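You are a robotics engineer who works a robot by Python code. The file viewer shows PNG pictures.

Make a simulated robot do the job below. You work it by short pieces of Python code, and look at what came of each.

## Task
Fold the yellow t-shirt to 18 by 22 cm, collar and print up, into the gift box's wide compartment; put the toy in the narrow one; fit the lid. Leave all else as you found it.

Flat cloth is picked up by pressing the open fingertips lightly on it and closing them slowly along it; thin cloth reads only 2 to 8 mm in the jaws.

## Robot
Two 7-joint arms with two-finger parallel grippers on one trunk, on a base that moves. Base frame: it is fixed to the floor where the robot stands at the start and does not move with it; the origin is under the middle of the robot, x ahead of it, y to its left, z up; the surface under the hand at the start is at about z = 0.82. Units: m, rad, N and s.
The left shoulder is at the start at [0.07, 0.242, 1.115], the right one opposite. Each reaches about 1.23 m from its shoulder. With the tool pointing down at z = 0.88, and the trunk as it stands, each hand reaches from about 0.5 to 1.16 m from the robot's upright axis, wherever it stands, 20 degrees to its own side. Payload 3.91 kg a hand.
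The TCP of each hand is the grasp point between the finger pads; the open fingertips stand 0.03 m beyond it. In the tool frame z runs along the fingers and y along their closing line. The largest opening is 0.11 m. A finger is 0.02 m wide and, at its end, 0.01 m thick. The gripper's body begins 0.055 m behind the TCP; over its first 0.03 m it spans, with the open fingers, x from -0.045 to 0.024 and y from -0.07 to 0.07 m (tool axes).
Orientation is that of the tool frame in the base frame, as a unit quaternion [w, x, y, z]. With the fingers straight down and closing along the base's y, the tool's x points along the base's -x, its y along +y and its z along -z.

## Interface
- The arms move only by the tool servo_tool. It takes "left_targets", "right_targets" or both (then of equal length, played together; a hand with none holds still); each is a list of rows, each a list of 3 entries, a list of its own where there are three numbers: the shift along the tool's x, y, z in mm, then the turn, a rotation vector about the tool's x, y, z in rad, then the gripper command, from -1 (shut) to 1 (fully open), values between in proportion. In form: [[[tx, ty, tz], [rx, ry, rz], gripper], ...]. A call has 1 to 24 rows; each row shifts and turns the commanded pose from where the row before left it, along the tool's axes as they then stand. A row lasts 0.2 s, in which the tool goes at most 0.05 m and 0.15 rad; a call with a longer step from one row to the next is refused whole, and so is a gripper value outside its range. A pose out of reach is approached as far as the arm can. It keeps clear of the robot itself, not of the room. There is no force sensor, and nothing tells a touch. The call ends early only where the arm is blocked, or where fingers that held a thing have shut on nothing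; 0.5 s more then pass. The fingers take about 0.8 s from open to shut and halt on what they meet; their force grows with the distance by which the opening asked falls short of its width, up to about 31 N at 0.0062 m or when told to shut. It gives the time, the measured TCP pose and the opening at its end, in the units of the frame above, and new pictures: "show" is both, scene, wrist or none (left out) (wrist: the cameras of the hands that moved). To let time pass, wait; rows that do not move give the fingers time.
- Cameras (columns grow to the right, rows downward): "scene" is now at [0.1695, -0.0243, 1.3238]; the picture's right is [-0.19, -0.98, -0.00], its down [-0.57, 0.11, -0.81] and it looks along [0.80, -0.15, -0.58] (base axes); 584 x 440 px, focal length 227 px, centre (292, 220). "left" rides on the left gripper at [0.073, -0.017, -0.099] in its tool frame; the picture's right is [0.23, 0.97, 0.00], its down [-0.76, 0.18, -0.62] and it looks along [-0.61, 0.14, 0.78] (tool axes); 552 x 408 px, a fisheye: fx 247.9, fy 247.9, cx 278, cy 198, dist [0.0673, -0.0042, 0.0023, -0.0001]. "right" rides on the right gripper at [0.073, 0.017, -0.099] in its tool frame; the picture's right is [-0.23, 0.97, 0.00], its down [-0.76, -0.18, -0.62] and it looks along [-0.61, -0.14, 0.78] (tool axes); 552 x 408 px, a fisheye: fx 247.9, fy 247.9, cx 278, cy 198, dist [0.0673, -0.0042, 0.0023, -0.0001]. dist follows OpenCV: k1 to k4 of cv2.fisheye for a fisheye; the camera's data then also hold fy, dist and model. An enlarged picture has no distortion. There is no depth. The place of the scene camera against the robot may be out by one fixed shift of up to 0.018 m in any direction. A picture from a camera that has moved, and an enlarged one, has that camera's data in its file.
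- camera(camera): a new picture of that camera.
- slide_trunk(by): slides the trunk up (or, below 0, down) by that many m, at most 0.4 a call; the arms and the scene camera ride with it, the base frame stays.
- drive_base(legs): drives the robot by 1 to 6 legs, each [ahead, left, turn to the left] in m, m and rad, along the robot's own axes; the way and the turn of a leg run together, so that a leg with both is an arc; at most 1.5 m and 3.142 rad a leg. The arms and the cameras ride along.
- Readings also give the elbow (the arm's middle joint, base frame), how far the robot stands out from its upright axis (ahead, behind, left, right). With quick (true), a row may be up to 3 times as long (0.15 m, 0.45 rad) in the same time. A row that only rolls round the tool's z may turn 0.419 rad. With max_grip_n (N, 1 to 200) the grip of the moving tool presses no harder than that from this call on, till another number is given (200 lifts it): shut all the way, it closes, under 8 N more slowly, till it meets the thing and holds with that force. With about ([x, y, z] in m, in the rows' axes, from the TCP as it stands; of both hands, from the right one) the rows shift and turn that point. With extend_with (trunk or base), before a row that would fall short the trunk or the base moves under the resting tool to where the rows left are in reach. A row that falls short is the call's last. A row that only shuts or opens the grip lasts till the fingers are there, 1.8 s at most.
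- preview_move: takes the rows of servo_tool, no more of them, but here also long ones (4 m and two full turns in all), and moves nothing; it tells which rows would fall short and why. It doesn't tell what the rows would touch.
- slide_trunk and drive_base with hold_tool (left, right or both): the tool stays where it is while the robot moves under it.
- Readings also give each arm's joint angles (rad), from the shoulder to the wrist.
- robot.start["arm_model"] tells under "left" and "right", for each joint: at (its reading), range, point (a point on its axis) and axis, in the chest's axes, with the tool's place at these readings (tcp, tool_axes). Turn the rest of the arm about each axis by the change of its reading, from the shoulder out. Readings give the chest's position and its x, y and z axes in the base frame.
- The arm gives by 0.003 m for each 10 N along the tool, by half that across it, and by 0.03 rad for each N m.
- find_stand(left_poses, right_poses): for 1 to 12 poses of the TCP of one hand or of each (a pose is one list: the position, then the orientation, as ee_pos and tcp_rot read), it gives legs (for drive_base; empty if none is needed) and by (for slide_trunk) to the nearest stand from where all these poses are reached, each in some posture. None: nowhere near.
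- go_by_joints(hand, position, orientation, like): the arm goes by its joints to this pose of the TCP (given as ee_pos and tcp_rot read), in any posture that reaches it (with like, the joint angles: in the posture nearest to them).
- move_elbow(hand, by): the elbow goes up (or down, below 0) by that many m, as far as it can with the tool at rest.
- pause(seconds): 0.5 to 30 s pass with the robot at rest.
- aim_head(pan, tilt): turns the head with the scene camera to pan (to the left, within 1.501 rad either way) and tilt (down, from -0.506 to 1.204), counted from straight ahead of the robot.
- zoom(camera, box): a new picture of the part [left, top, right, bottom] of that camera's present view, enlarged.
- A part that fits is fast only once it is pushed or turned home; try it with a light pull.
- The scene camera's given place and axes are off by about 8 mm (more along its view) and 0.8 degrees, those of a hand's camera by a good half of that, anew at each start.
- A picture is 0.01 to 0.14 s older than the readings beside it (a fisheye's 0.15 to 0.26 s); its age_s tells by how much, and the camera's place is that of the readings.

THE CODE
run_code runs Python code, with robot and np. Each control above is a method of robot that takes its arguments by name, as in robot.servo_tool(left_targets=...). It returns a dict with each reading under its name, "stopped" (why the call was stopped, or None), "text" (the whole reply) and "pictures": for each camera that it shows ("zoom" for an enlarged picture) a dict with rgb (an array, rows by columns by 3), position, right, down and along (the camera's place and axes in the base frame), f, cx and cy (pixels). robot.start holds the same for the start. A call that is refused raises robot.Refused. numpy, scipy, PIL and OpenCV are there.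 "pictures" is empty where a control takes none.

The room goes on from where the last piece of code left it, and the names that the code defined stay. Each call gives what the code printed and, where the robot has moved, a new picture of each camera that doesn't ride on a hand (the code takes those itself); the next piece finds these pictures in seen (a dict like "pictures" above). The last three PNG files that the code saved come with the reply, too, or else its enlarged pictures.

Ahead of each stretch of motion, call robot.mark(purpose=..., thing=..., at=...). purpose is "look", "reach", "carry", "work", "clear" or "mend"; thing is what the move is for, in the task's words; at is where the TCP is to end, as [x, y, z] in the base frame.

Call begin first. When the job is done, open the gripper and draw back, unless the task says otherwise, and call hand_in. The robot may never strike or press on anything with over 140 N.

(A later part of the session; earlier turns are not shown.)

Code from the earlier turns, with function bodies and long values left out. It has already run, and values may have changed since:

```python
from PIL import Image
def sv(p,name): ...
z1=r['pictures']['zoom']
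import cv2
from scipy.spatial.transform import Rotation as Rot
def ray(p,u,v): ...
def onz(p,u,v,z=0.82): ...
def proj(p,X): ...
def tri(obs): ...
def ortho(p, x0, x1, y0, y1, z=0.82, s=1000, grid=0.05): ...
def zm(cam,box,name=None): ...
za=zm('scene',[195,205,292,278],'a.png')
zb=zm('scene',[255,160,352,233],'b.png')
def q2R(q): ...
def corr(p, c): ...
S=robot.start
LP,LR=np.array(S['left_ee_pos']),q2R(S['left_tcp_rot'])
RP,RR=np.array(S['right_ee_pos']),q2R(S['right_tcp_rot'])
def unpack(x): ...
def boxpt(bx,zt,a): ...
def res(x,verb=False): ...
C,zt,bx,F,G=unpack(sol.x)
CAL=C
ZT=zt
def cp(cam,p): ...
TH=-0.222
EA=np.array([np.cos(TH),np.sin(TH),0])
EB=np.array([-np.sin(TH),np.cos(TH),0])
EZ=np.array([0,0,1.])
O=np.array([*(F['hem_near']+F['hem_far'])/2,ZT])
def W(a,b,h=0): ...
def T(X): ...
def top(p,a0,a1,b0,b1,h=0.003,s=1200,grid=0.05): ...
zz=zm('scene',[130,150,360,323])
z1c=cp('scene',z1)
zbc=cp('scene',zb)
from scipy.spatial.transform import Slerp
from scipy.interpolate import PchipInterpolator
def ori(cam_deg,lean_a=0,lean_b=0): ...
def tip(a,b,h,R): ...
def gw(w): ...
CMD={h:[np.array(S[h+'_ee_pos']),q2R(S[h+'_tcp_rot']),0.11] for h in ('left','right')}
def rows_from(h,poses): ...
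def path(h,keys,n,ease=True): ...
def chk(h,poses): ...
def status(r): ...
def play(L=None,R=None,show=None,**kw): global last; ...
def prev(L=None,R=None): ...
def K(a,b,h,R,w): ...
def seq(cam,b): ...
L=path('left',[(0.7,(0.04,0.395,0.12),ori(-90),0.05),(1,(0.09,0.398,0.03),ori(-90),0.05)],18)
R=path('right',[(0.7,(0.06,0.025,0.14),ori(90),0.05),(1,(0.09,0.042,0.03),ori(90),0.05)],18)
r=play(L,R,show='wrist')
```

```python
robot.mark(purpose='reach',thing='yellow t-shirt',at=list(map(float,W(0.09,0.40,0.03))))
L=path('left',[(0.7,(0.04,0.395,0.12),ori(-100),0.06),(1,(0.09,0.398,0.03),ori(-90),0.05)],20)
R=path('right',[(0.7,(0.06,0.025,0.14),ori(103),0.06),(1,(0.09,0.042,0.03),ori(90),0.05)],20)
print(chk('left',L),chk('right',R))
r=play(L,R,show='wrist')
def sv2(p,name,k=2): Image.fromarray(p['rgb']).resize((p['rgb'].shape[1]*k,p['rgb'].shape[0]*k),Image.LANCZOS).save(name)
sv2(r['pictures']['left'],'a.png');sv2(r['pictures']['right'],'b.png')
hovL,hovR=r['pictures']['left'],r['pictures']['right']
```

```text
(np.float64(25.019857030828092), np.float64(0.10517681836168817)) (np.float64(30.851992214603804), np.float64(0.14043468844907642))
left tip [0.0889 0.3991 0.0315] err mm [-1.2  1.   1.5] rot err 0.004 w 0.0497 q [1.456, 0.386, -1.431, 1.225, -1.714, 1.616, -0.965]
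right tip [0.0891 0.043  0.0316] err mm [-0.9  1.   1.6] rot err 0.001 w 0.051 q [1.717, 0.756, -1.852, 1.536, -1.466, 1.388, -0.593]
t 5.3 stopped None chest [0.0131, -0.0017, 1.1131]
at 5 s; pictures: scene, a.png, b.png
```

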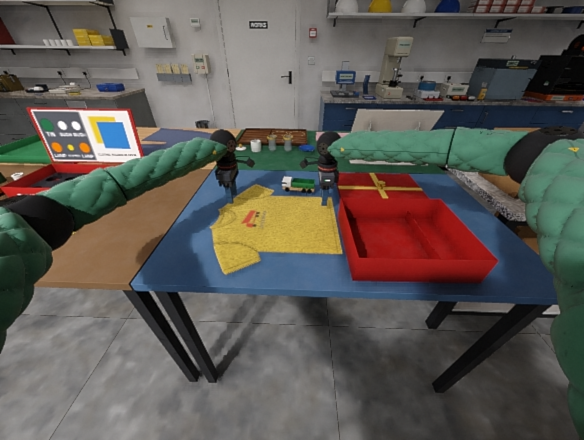

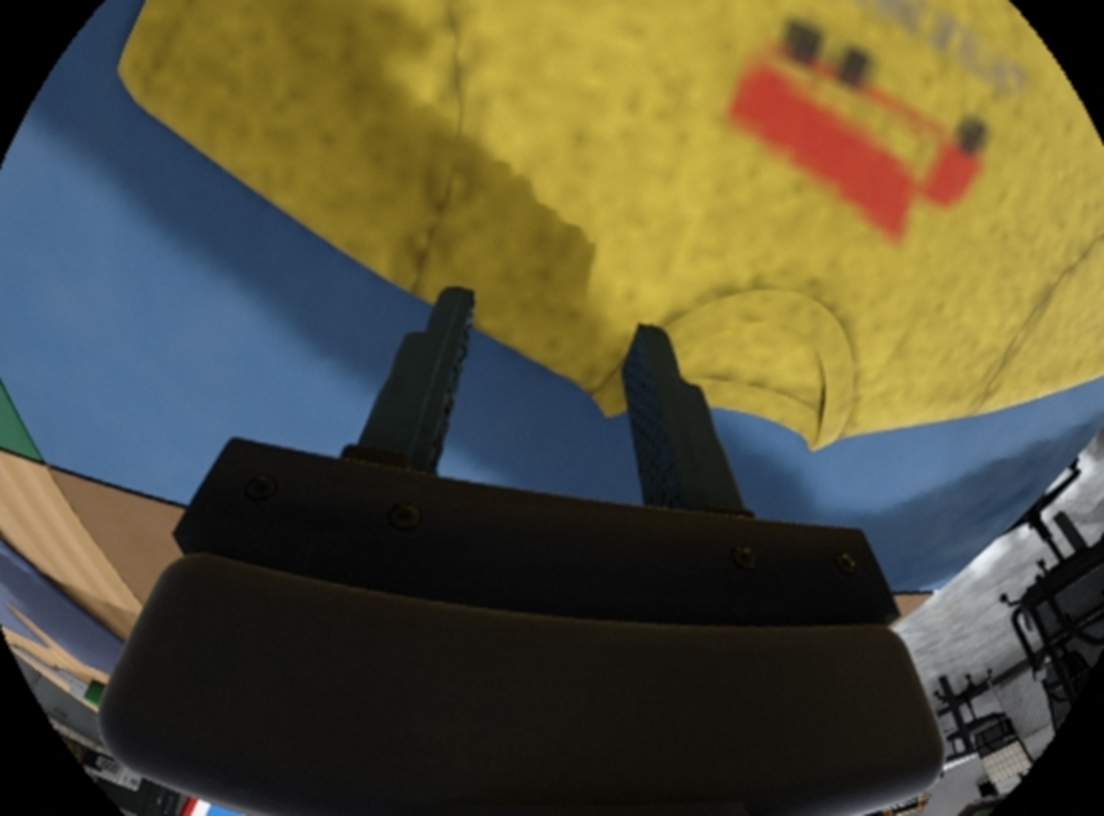

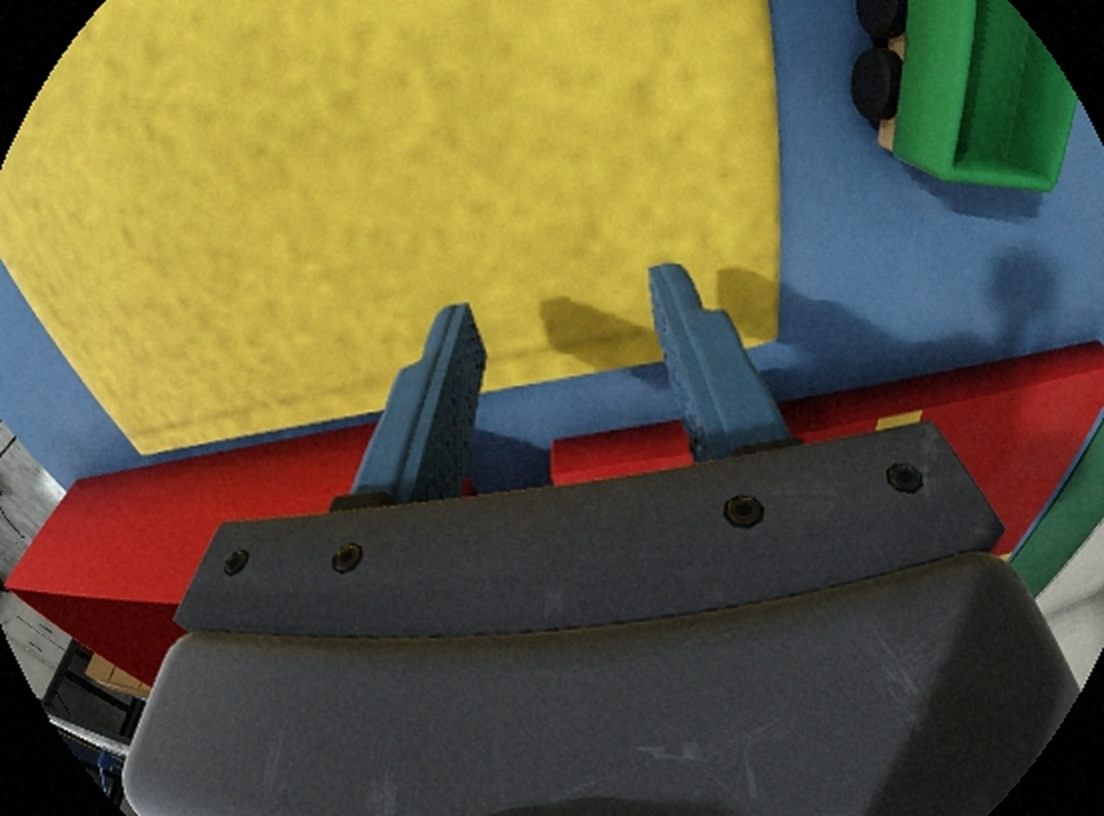

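```python
hl,hr=cp('left',hovL),cp('right',hovR)
for nm,p,uv in [('neck_far',hl,(608,416)),('neck_near',hl,(816,451)),('slv',hl,(118,70)),('hem_far',hr,(778,339)),('hem_near',hr,(142,455)),('lid near left bottom',hr,(551,441))]:
    print(nm,T(onz(p,uv[0]/2,uv[1]/2,ZT+0.002)))
zac=cp('scene',za)
for o in ([(hl,408,225.5),(zac,89,136)],[(hl,304,208),(zac,142,32)],[(hr,389,169.5),(zbc,458,228)],[(hl,485.5,66.5),(zac,357,126.5)],[(hl,401,21),(zac,378,51)]):
    X,e=tri(o);print(T(X),e)
Image.fromarray(top(hl,-0.1,0.3,0.25,0.5,s=2000)).save('a.png')
Image.fromarray(top(hr,-0.1,0.3,-0.05,0.2,s=2000)).save('b.png')
```

```text
neck_far [0.0527 0.4511 0.002 ]
neck_near [-0.0564  0.4504  0.002 ]
slv [0.2593 0.337  0.002 ]
hem_far [0.1665 0.0002 0.002 ]
hem_near [-0.165   0.0014  0.002 ]
lid near left bottom [ 0.0677 -0.0328  0.002 ]
[-0.0551  0.4496  0.0035] [np.float64(0.00037625552992993726), np.float64(0.0003762555299298443)]
[0.0531 0.45   0.0034] [np.float64(9.999703649933277e-05), np.float64(9.99970364992786e-05)]
[ 0.1671 -0.0012  0.0018] [np.float64(0.0010466483845699382), np.float64(0.0010466483845698838)]
[-0.0399  0.2943  0.0037] [np.float64(5.632653542967809e-06), np.float64(5.632653542973116e-06)]
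[0.036  0.2939 0.0048] [np.float64(0.0007733459959379936), np.float64(0.0007733459959379918)]
at 5 s; pictures: a.png, b.png
```

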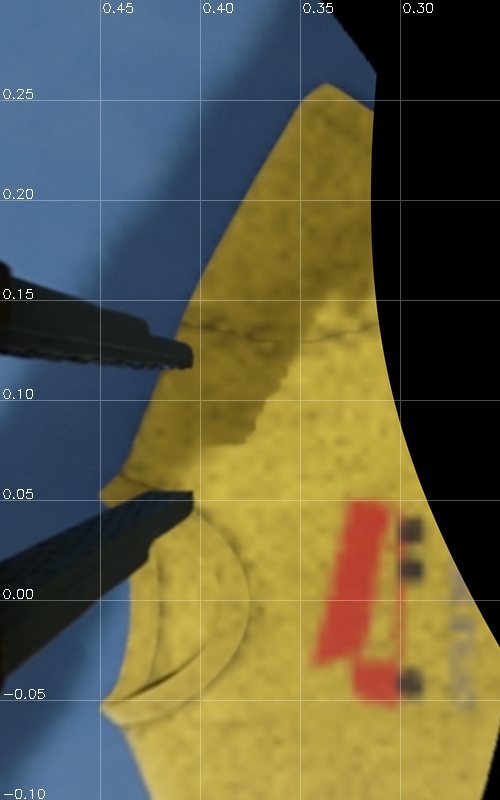

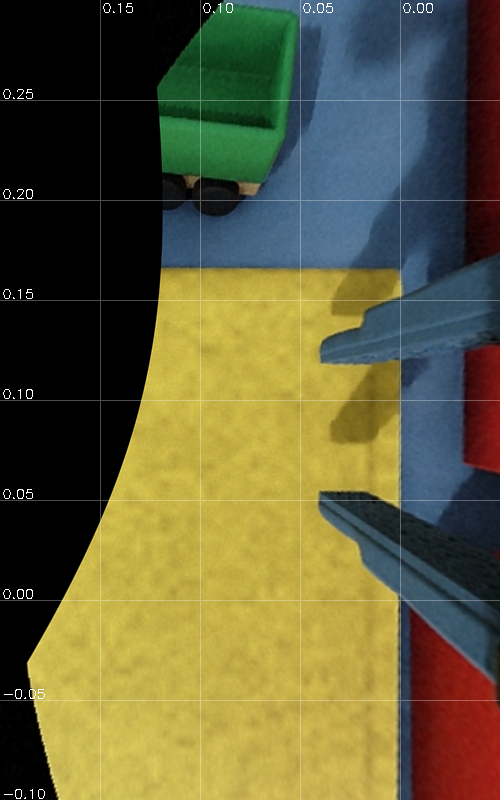

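```python
L=path('left',[(0.6,(0.091,0.399,0.006),ori(-90),0.05),(1,(0.091,0.399,-0.001),ori(-90),0.05)],5)
R=path('right',[(0.6,(0.091,0.039,0.006),ori(90),0.05),(1,(0.091,0.039,-0.001),ori(90),0.05)],5)
r=play(L,R)
```

```text
left tip [0.09   0.4002 0.0036] err mm [-1.1  1.1  4.6] rot err 0.002 w 0.0497 q [1.431, 0.38, -1.443, 1.208, -1.728, 1.587, -0.977]
right tip [0.09   0.0402 0.0036] err mm [-1.   1.1  4.6] rot err 0.004 w 0.0481 q [1.682, 0.754, -1.857, 1.524, -1.485, 1.358, -0.6]
t 6.7 stopped None chest [0.0116, -0.0015, 1.1133]
at 7 s; pictures: scene
```

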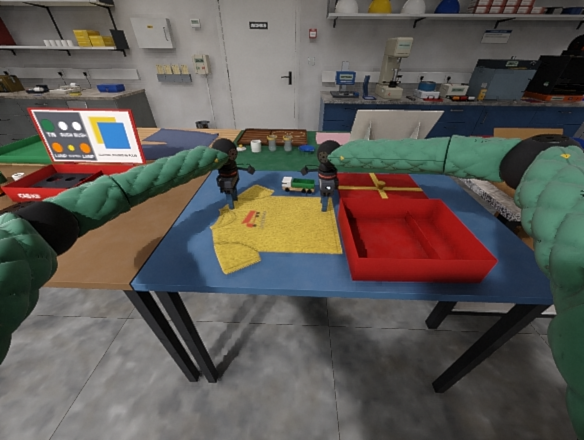

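```python
def pinch(h,w0,n=7,up=0.001):
    p,R,_=CMD[h]
    ws=list(np.linspace(w0,0.014,n+1)[1:])+[0,0]
    return [(p+EZ*up*min(1,(i+1)/n),R,w) for i,w in enumerate(ws)]
r=play(pinch('left',0.05),pinch('right',0.05),show='wrist')
sv2(r['pictures']['left'],'a.png');sv2(r['pictures']['right'],'b.png')
zs=zm('scene',[195,160,355,280],'c.png')
```

```text
left tip [0.0903 0.3999 0.0037] err mm [-0.6  1.   3.7] rot err 0.006 w 0.0051 q [1.429, 0.38, -1.44, 1.203, -1.723, 1.588, -0.981]
right tip [0.0904 0.0402 0.0038] err mm [-0.6  1.1  3.8] rot err 0.003 w 0.0046 q [1.682, 0.754, -1.854, 1.524, -1.485, 1.36, -0.599]
t 14.9 stopped None chest [0.0119, -0.0017, 1.1131]
at 15 s; pictures: scene, a.png, b.png, c.png
```

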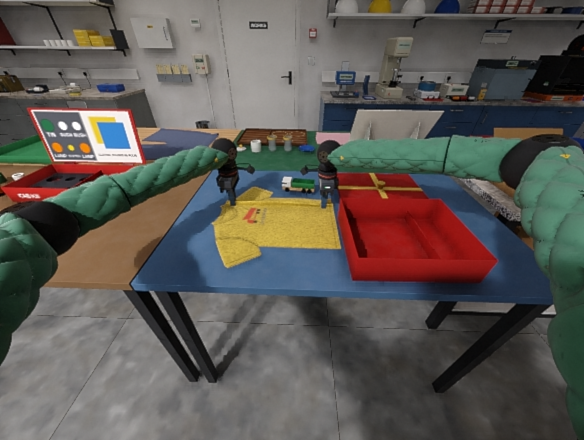

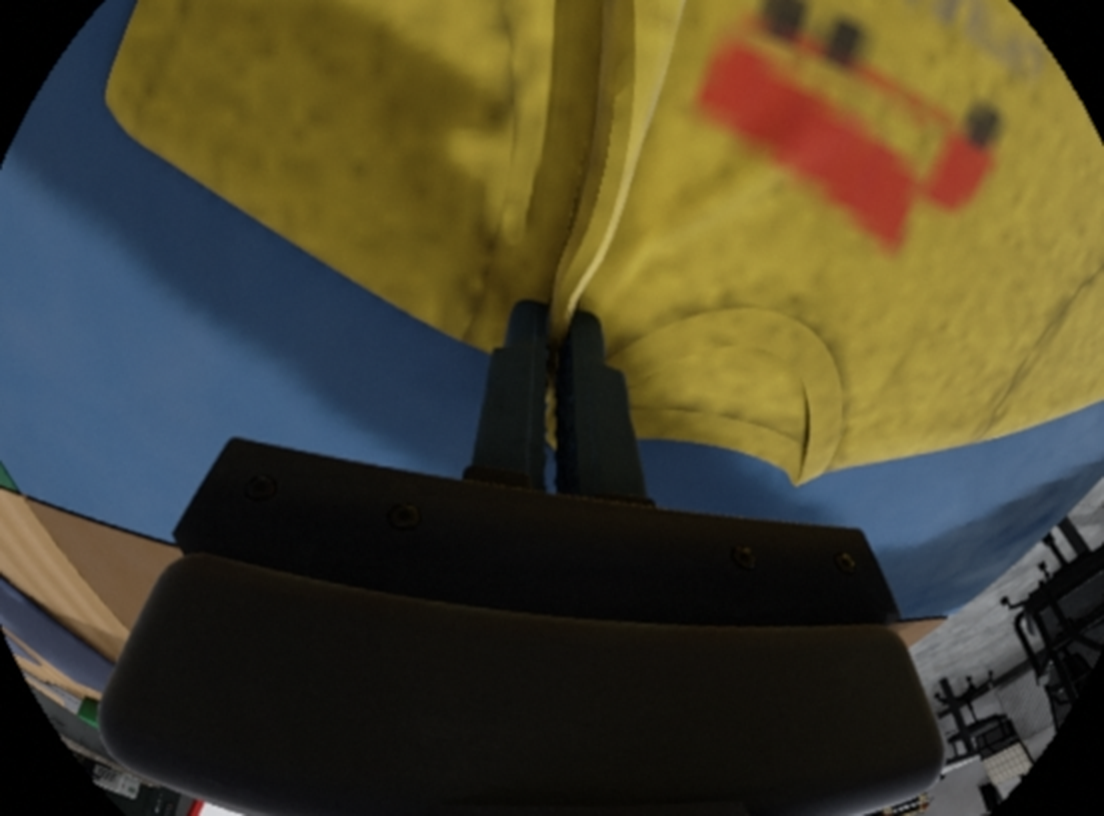

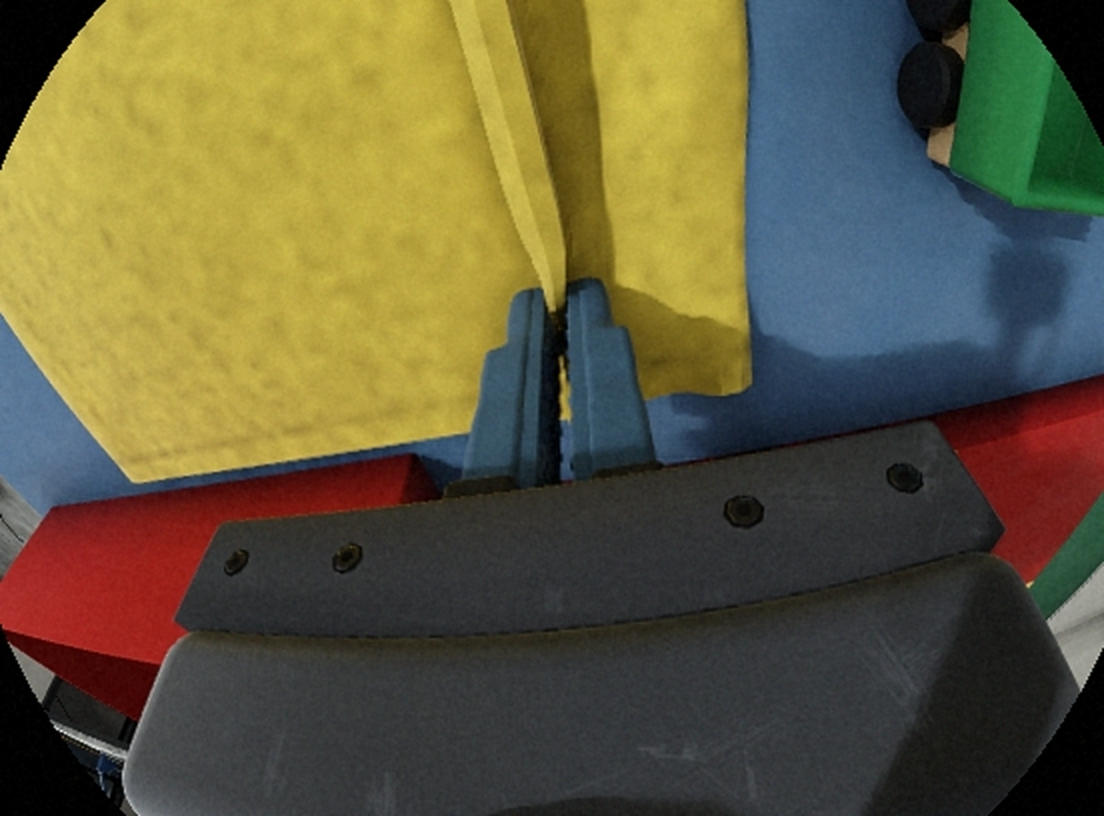

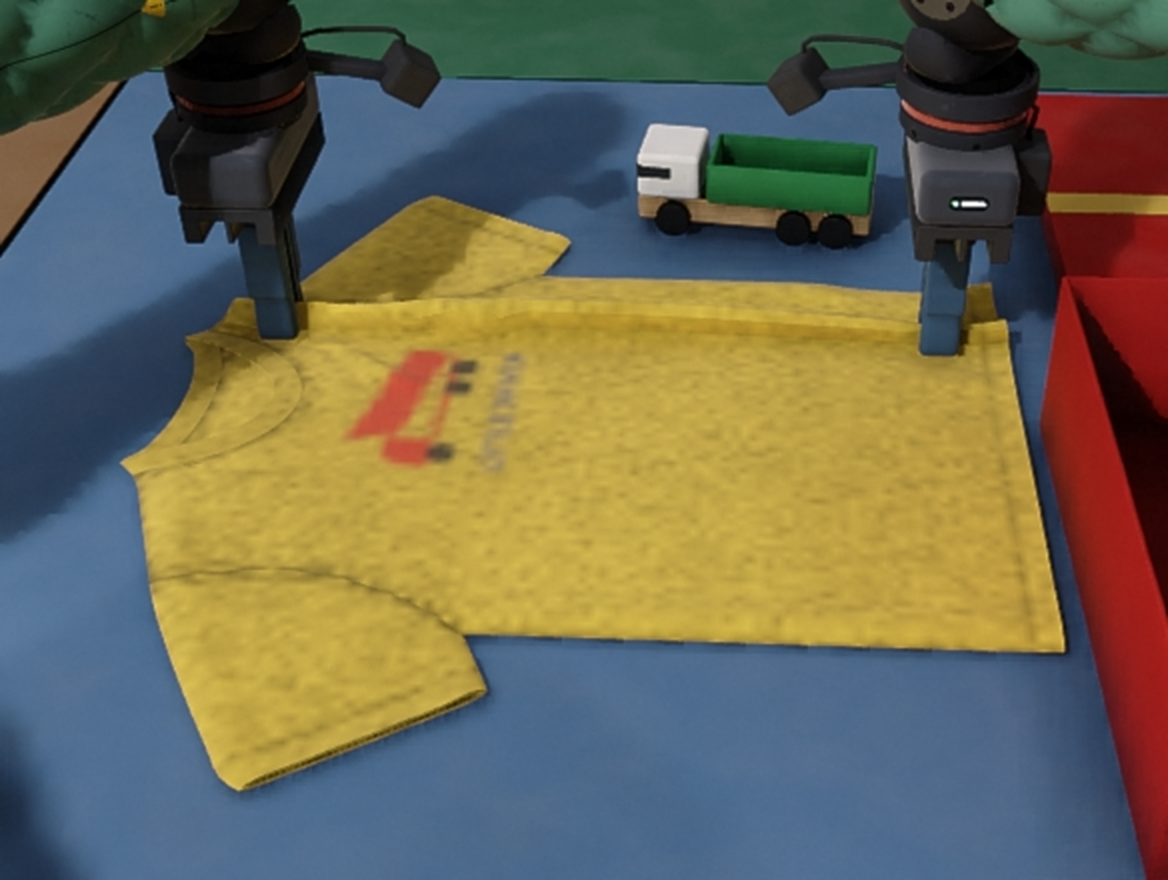

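```python
robot.mark(purpose='work',thing='yellow t-shirt',at=list(map(float,W(0.14,0.46,0.38))))
def lift1(h,cam,b,db): return path(h,[(0.3,(0.095,b+db*0.4,0.10),ori(cam),0),(0.65,(0.12,b+db*0.85,0.23),ori(cam,-8),0),(1,(0.14,b+db,0.35),ori(cam,-15),0)],18)
r=play(lift1('left',-90,0.399,0.062),lift1('right',90,0.039,0.06),show='wrist')
sv2(r['pictures']['left'],'a.png');sv2(r['pictures']['right'],'b.png')
zs=zm('scene',[150,70,390,250],'c.png')
```

```text
left tip [0.1382 0.4627 0.351 ] err mm [-1.7  1.8  1. ] rot err 0.006 w 0.0049 q [1.754, 0.387, -1.321, 1.082, -1.693, 1.688, -1.108]
right tip [0.1381 0.0999 0.3516] err mm [-1.9  0.9  1.6] rot err 0.002 w 0.0043 q [2.012, 0.63, -1.744, 1.389, -1.463, 1.566, -0.611]
t 19.7 stopped None chest [0.0134, -0.001, 1.1143]
at 20 s; pictures: scene, a.png, b.png, c.png
```

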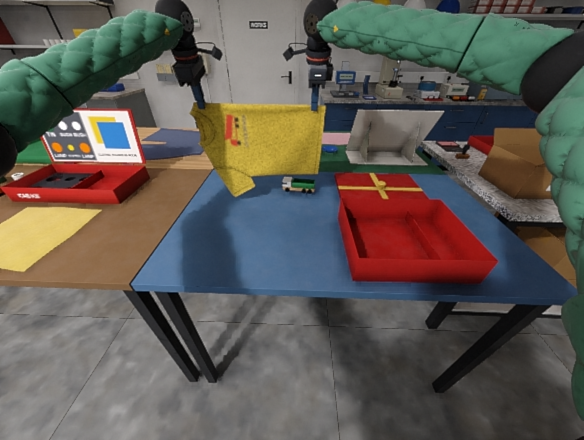

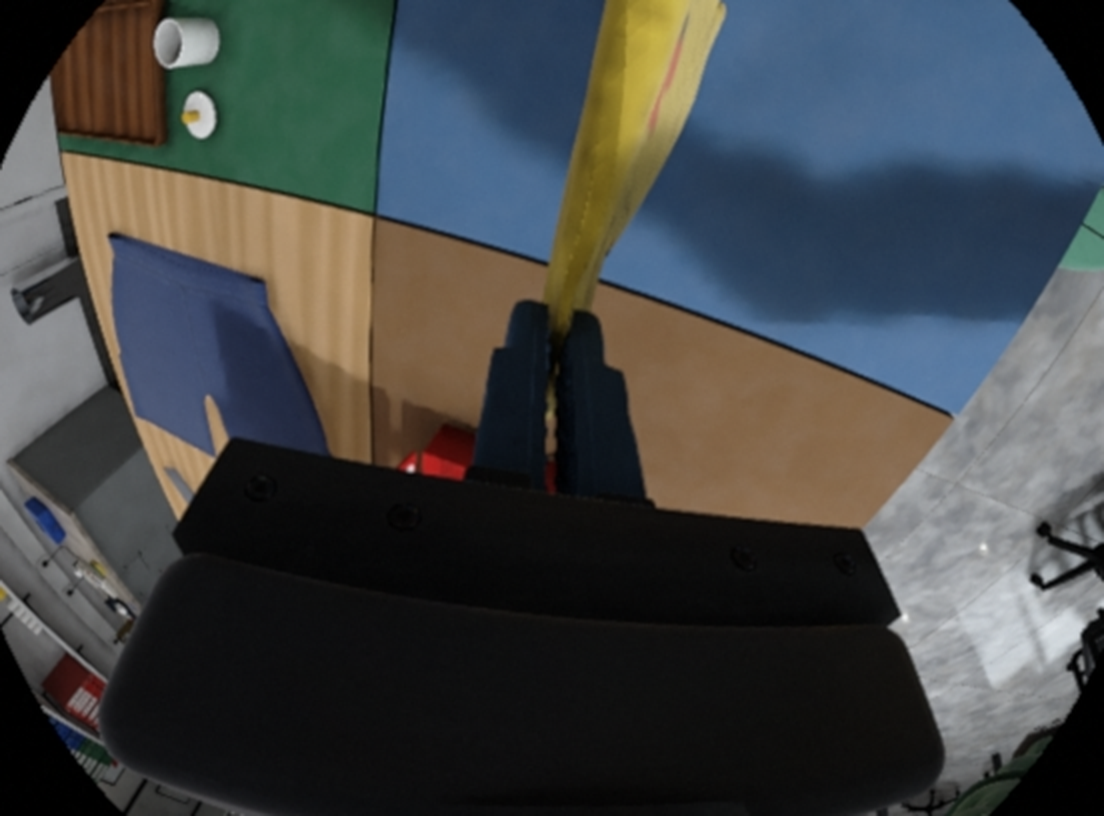

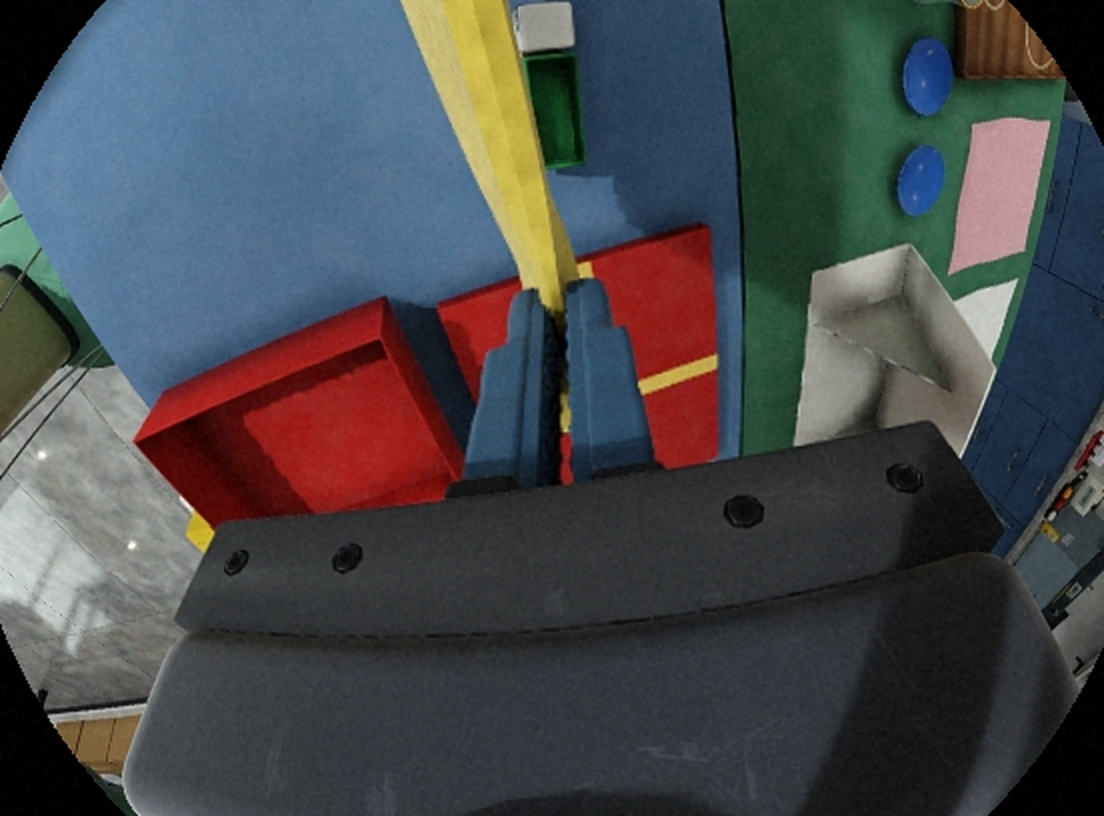

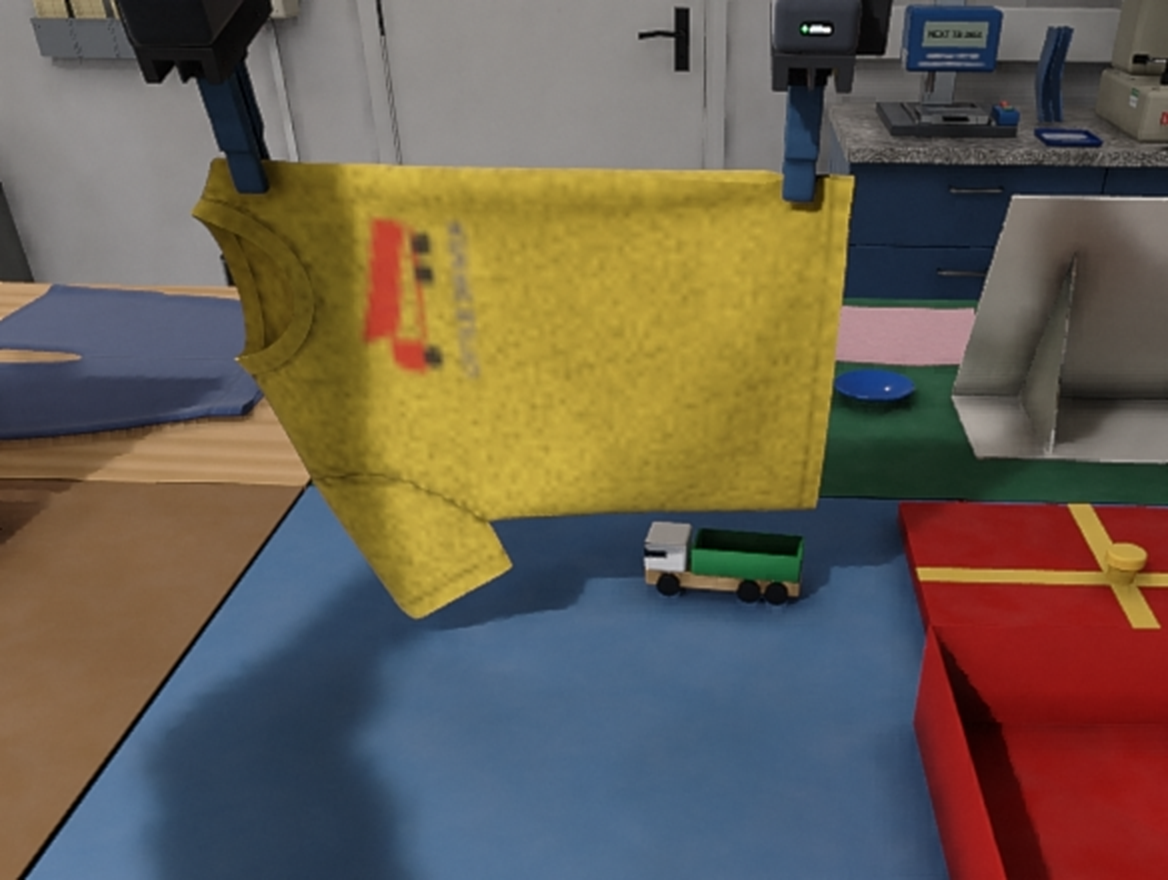

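```python
robot.mark(purpose='work',thing='yellow t-shirt',at=list(map(float,W(-0.24,0.46,0.04))))
def lay1(h,cam,b): return path(h,[(0.12,(0.105,b,0.322),ori(cam,-18),0),(0.4,(0.0,b,0.232),ori(cam,-25),0),(0.72,(-0.12,b,0.118),ori(cam,-34),0),(1,(-0.222,b,0.016),ori(cam,-40),0)],24)
L=lay1('left',-90,0.461);R=lay1('right',90,0.099)
r=prev(L,R)
if r.get('every row is in reach') is not None:
    r=play(L,R,show='wrist')
    sv2(r['pictures']['left'],'a.png');sv2(r['pictures']['right'],'b.png')
    zs=zm('scene',[130,150,350,315],'c.png')
```

```text
every row is in reach
left tip [-0.2236  0.461   0.0164] err mm [-1.6  0.1  0.4] rot err 0.006 w 0.0046 q [1.243, 1.066, -1.463, 2.361, -2.452, 1.239, -0.384]
right tip [-0.2227  0.0994  0.0167] err mm [-0.7  0.4  0.7] rot err 0.004 w 0.0043 q [1.738, 0.777, -2.042, 2.487, -2.433, 1.559, 0.478]
t 26.3 stopped None chest [0.009, 0.0008, 1.1154]
at 26 s; pictures: scene, a.png, b.png, c.png
```

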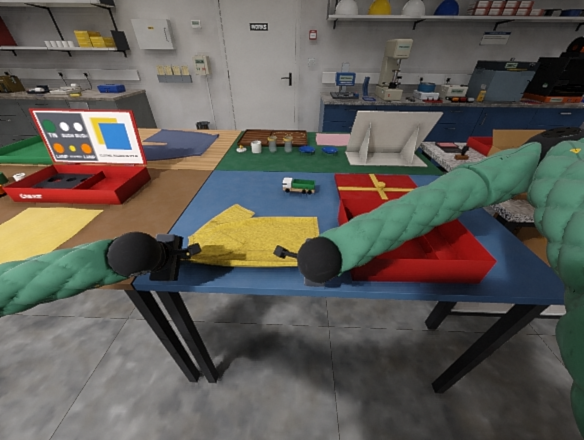

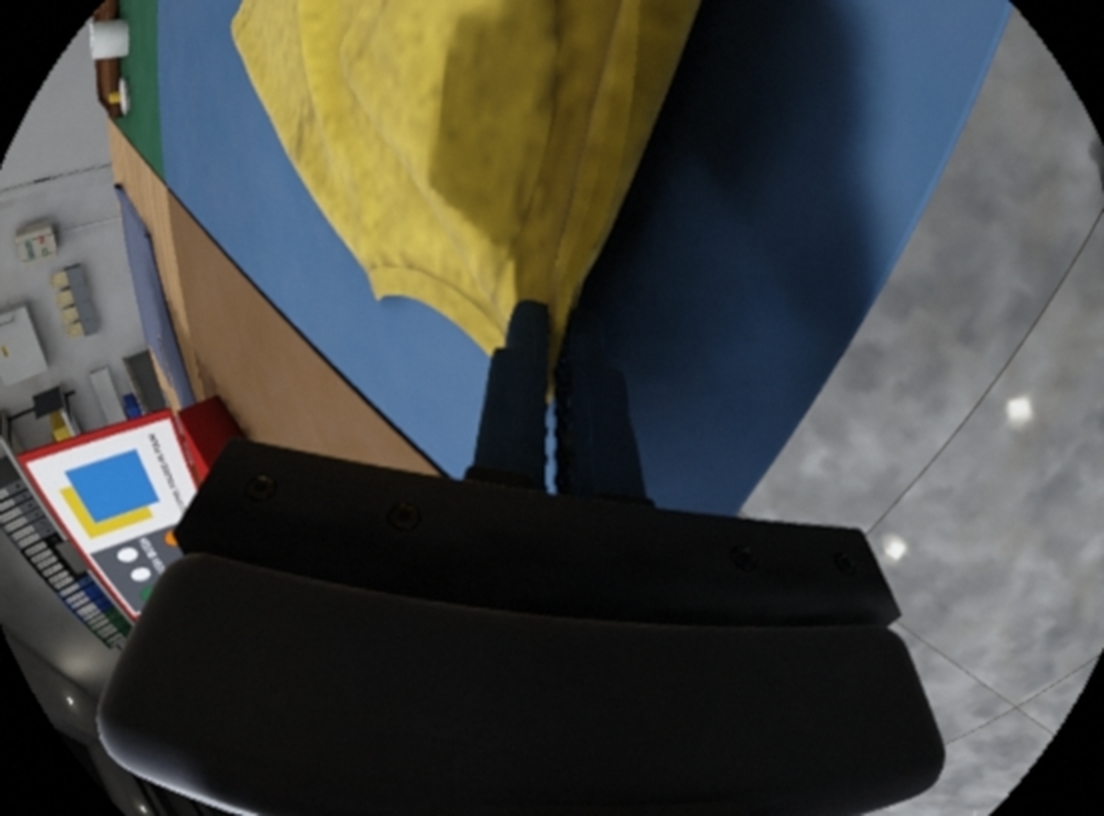

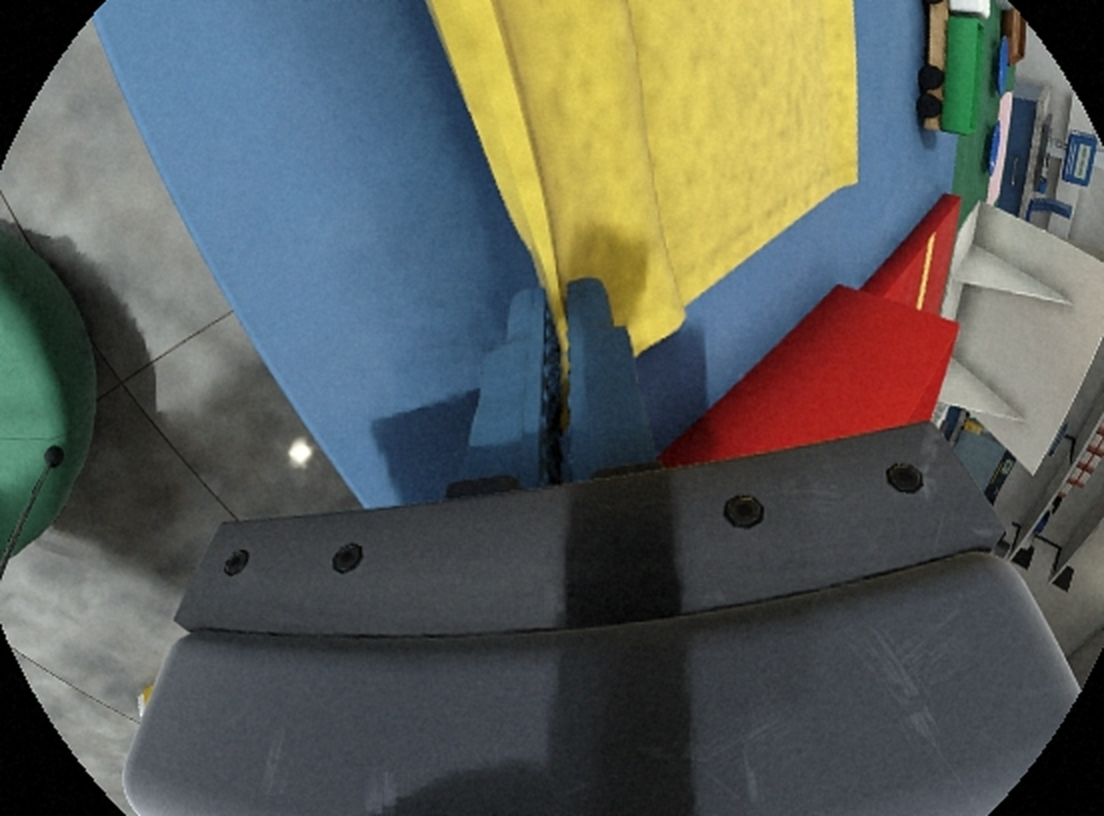

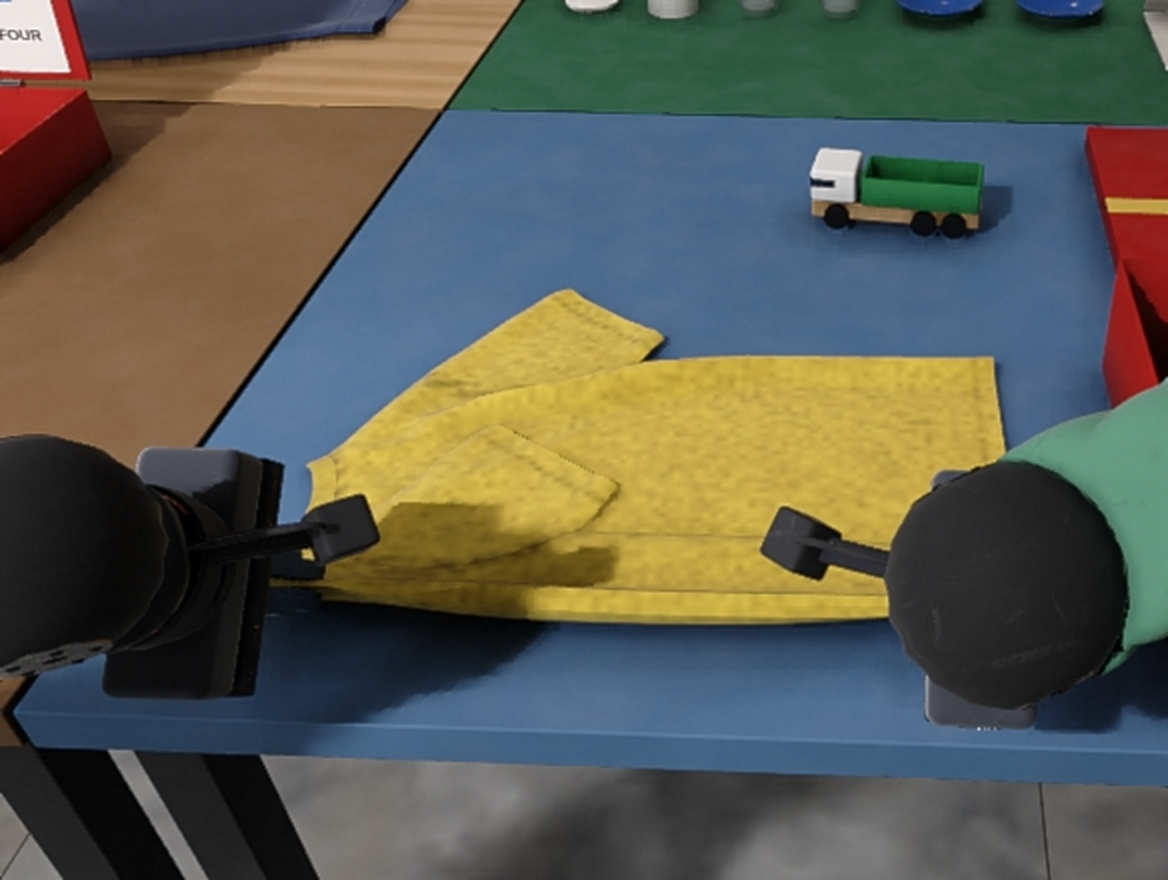

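```python
zs=zm('scene',[180,185,330,298],'a.png')
Image.fromarray(top(cp('scene',zs),-0.3,0.2,0.0,0.58,s=1800)).save('b.png')
ze=zm('scene',[195,195,292,268],'c.png')
```

```text
at 26 s; pictures: a.png, b.png, c.png
```

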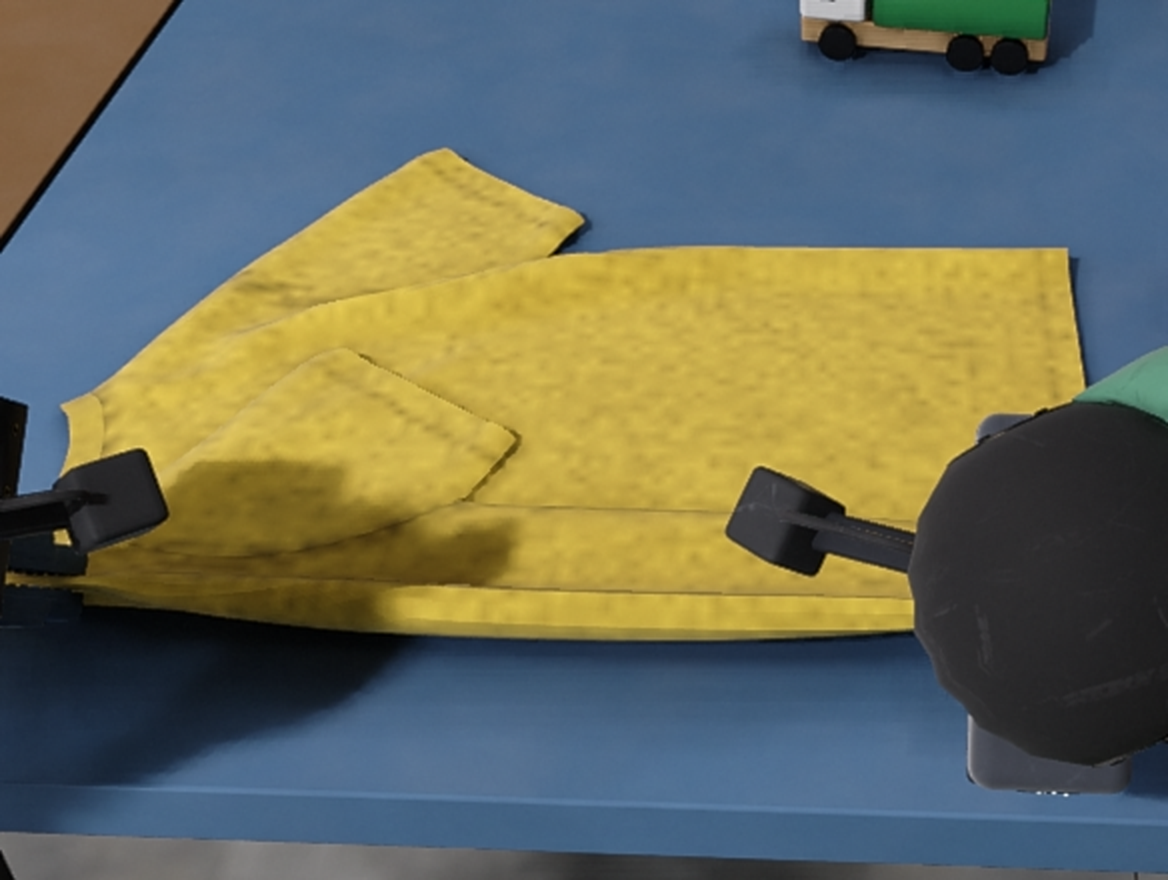

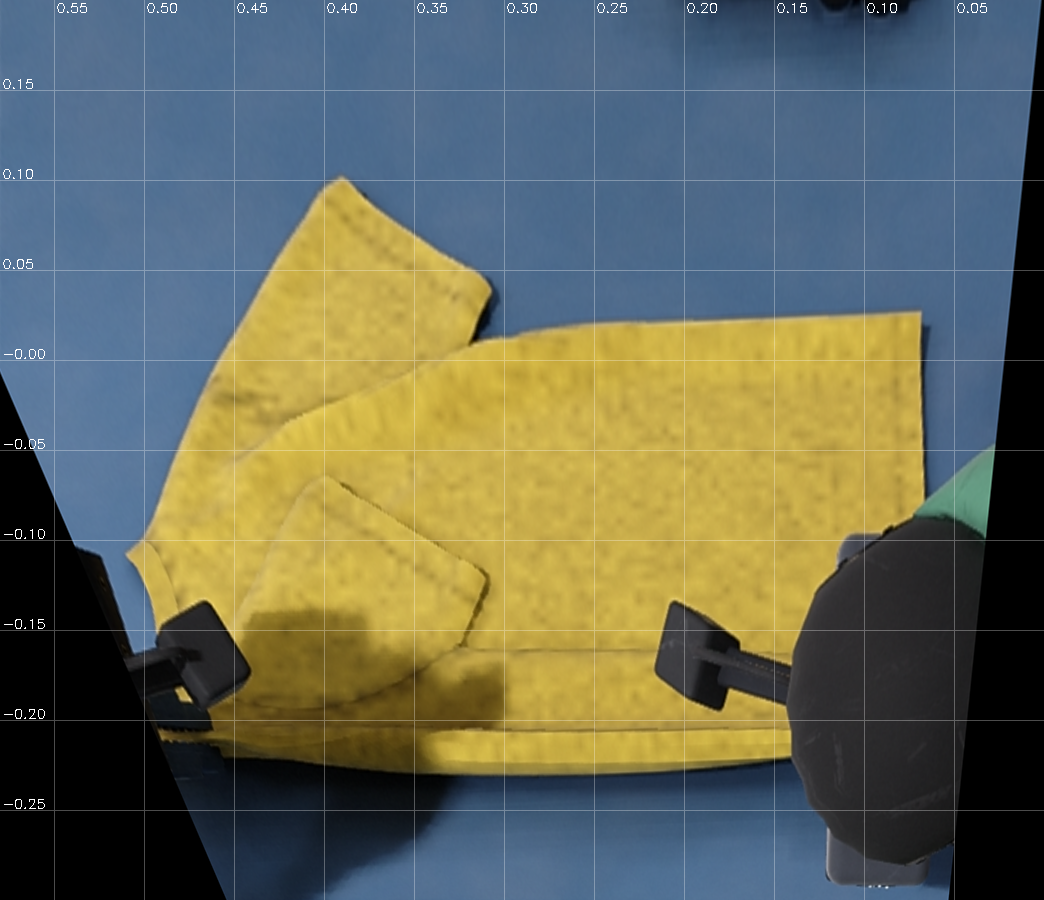

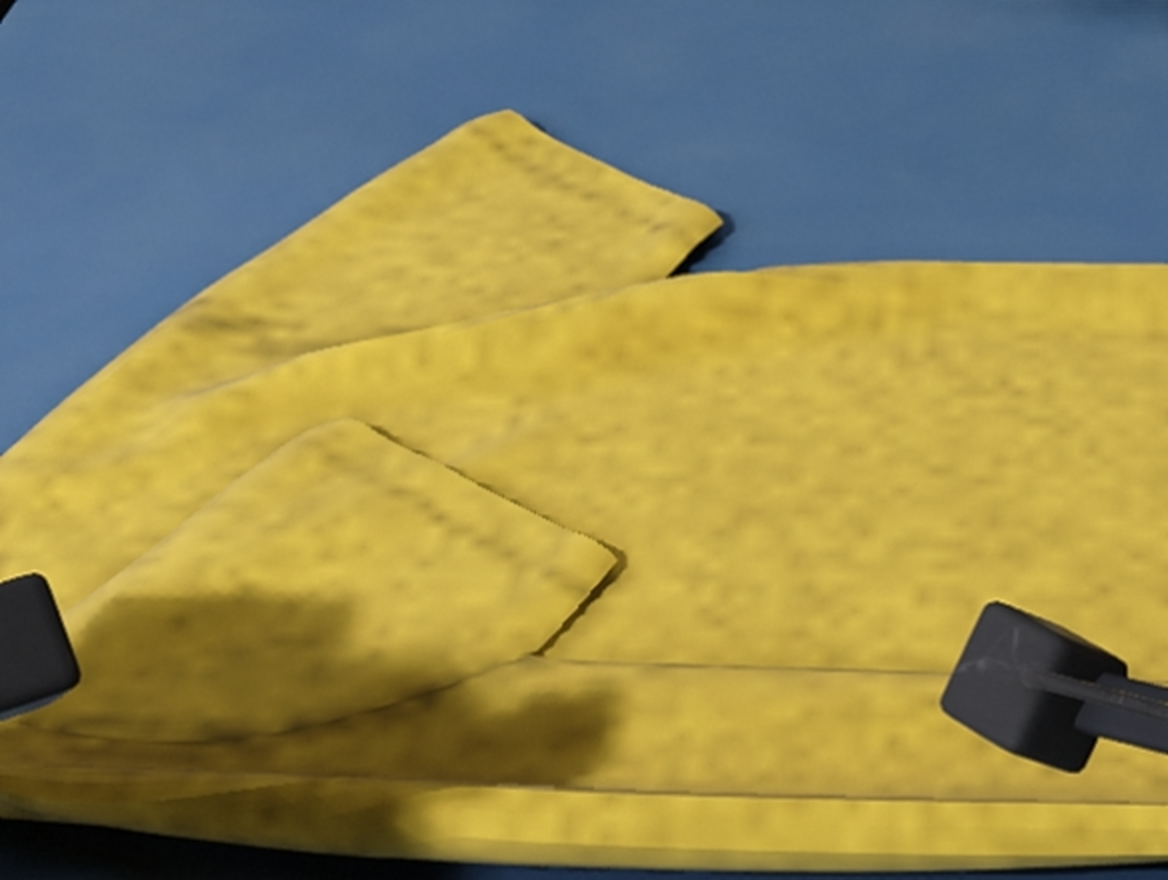

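```python
p1=zm('right',[380,40,470,130],'a.png')
p2=zm('left',[100,0,260,160],'b.png')
p3=zm('scene',[270,190,367,263],'c.png')
```

```text
at 26 s; pictures: a.png, b.png, c.png
```

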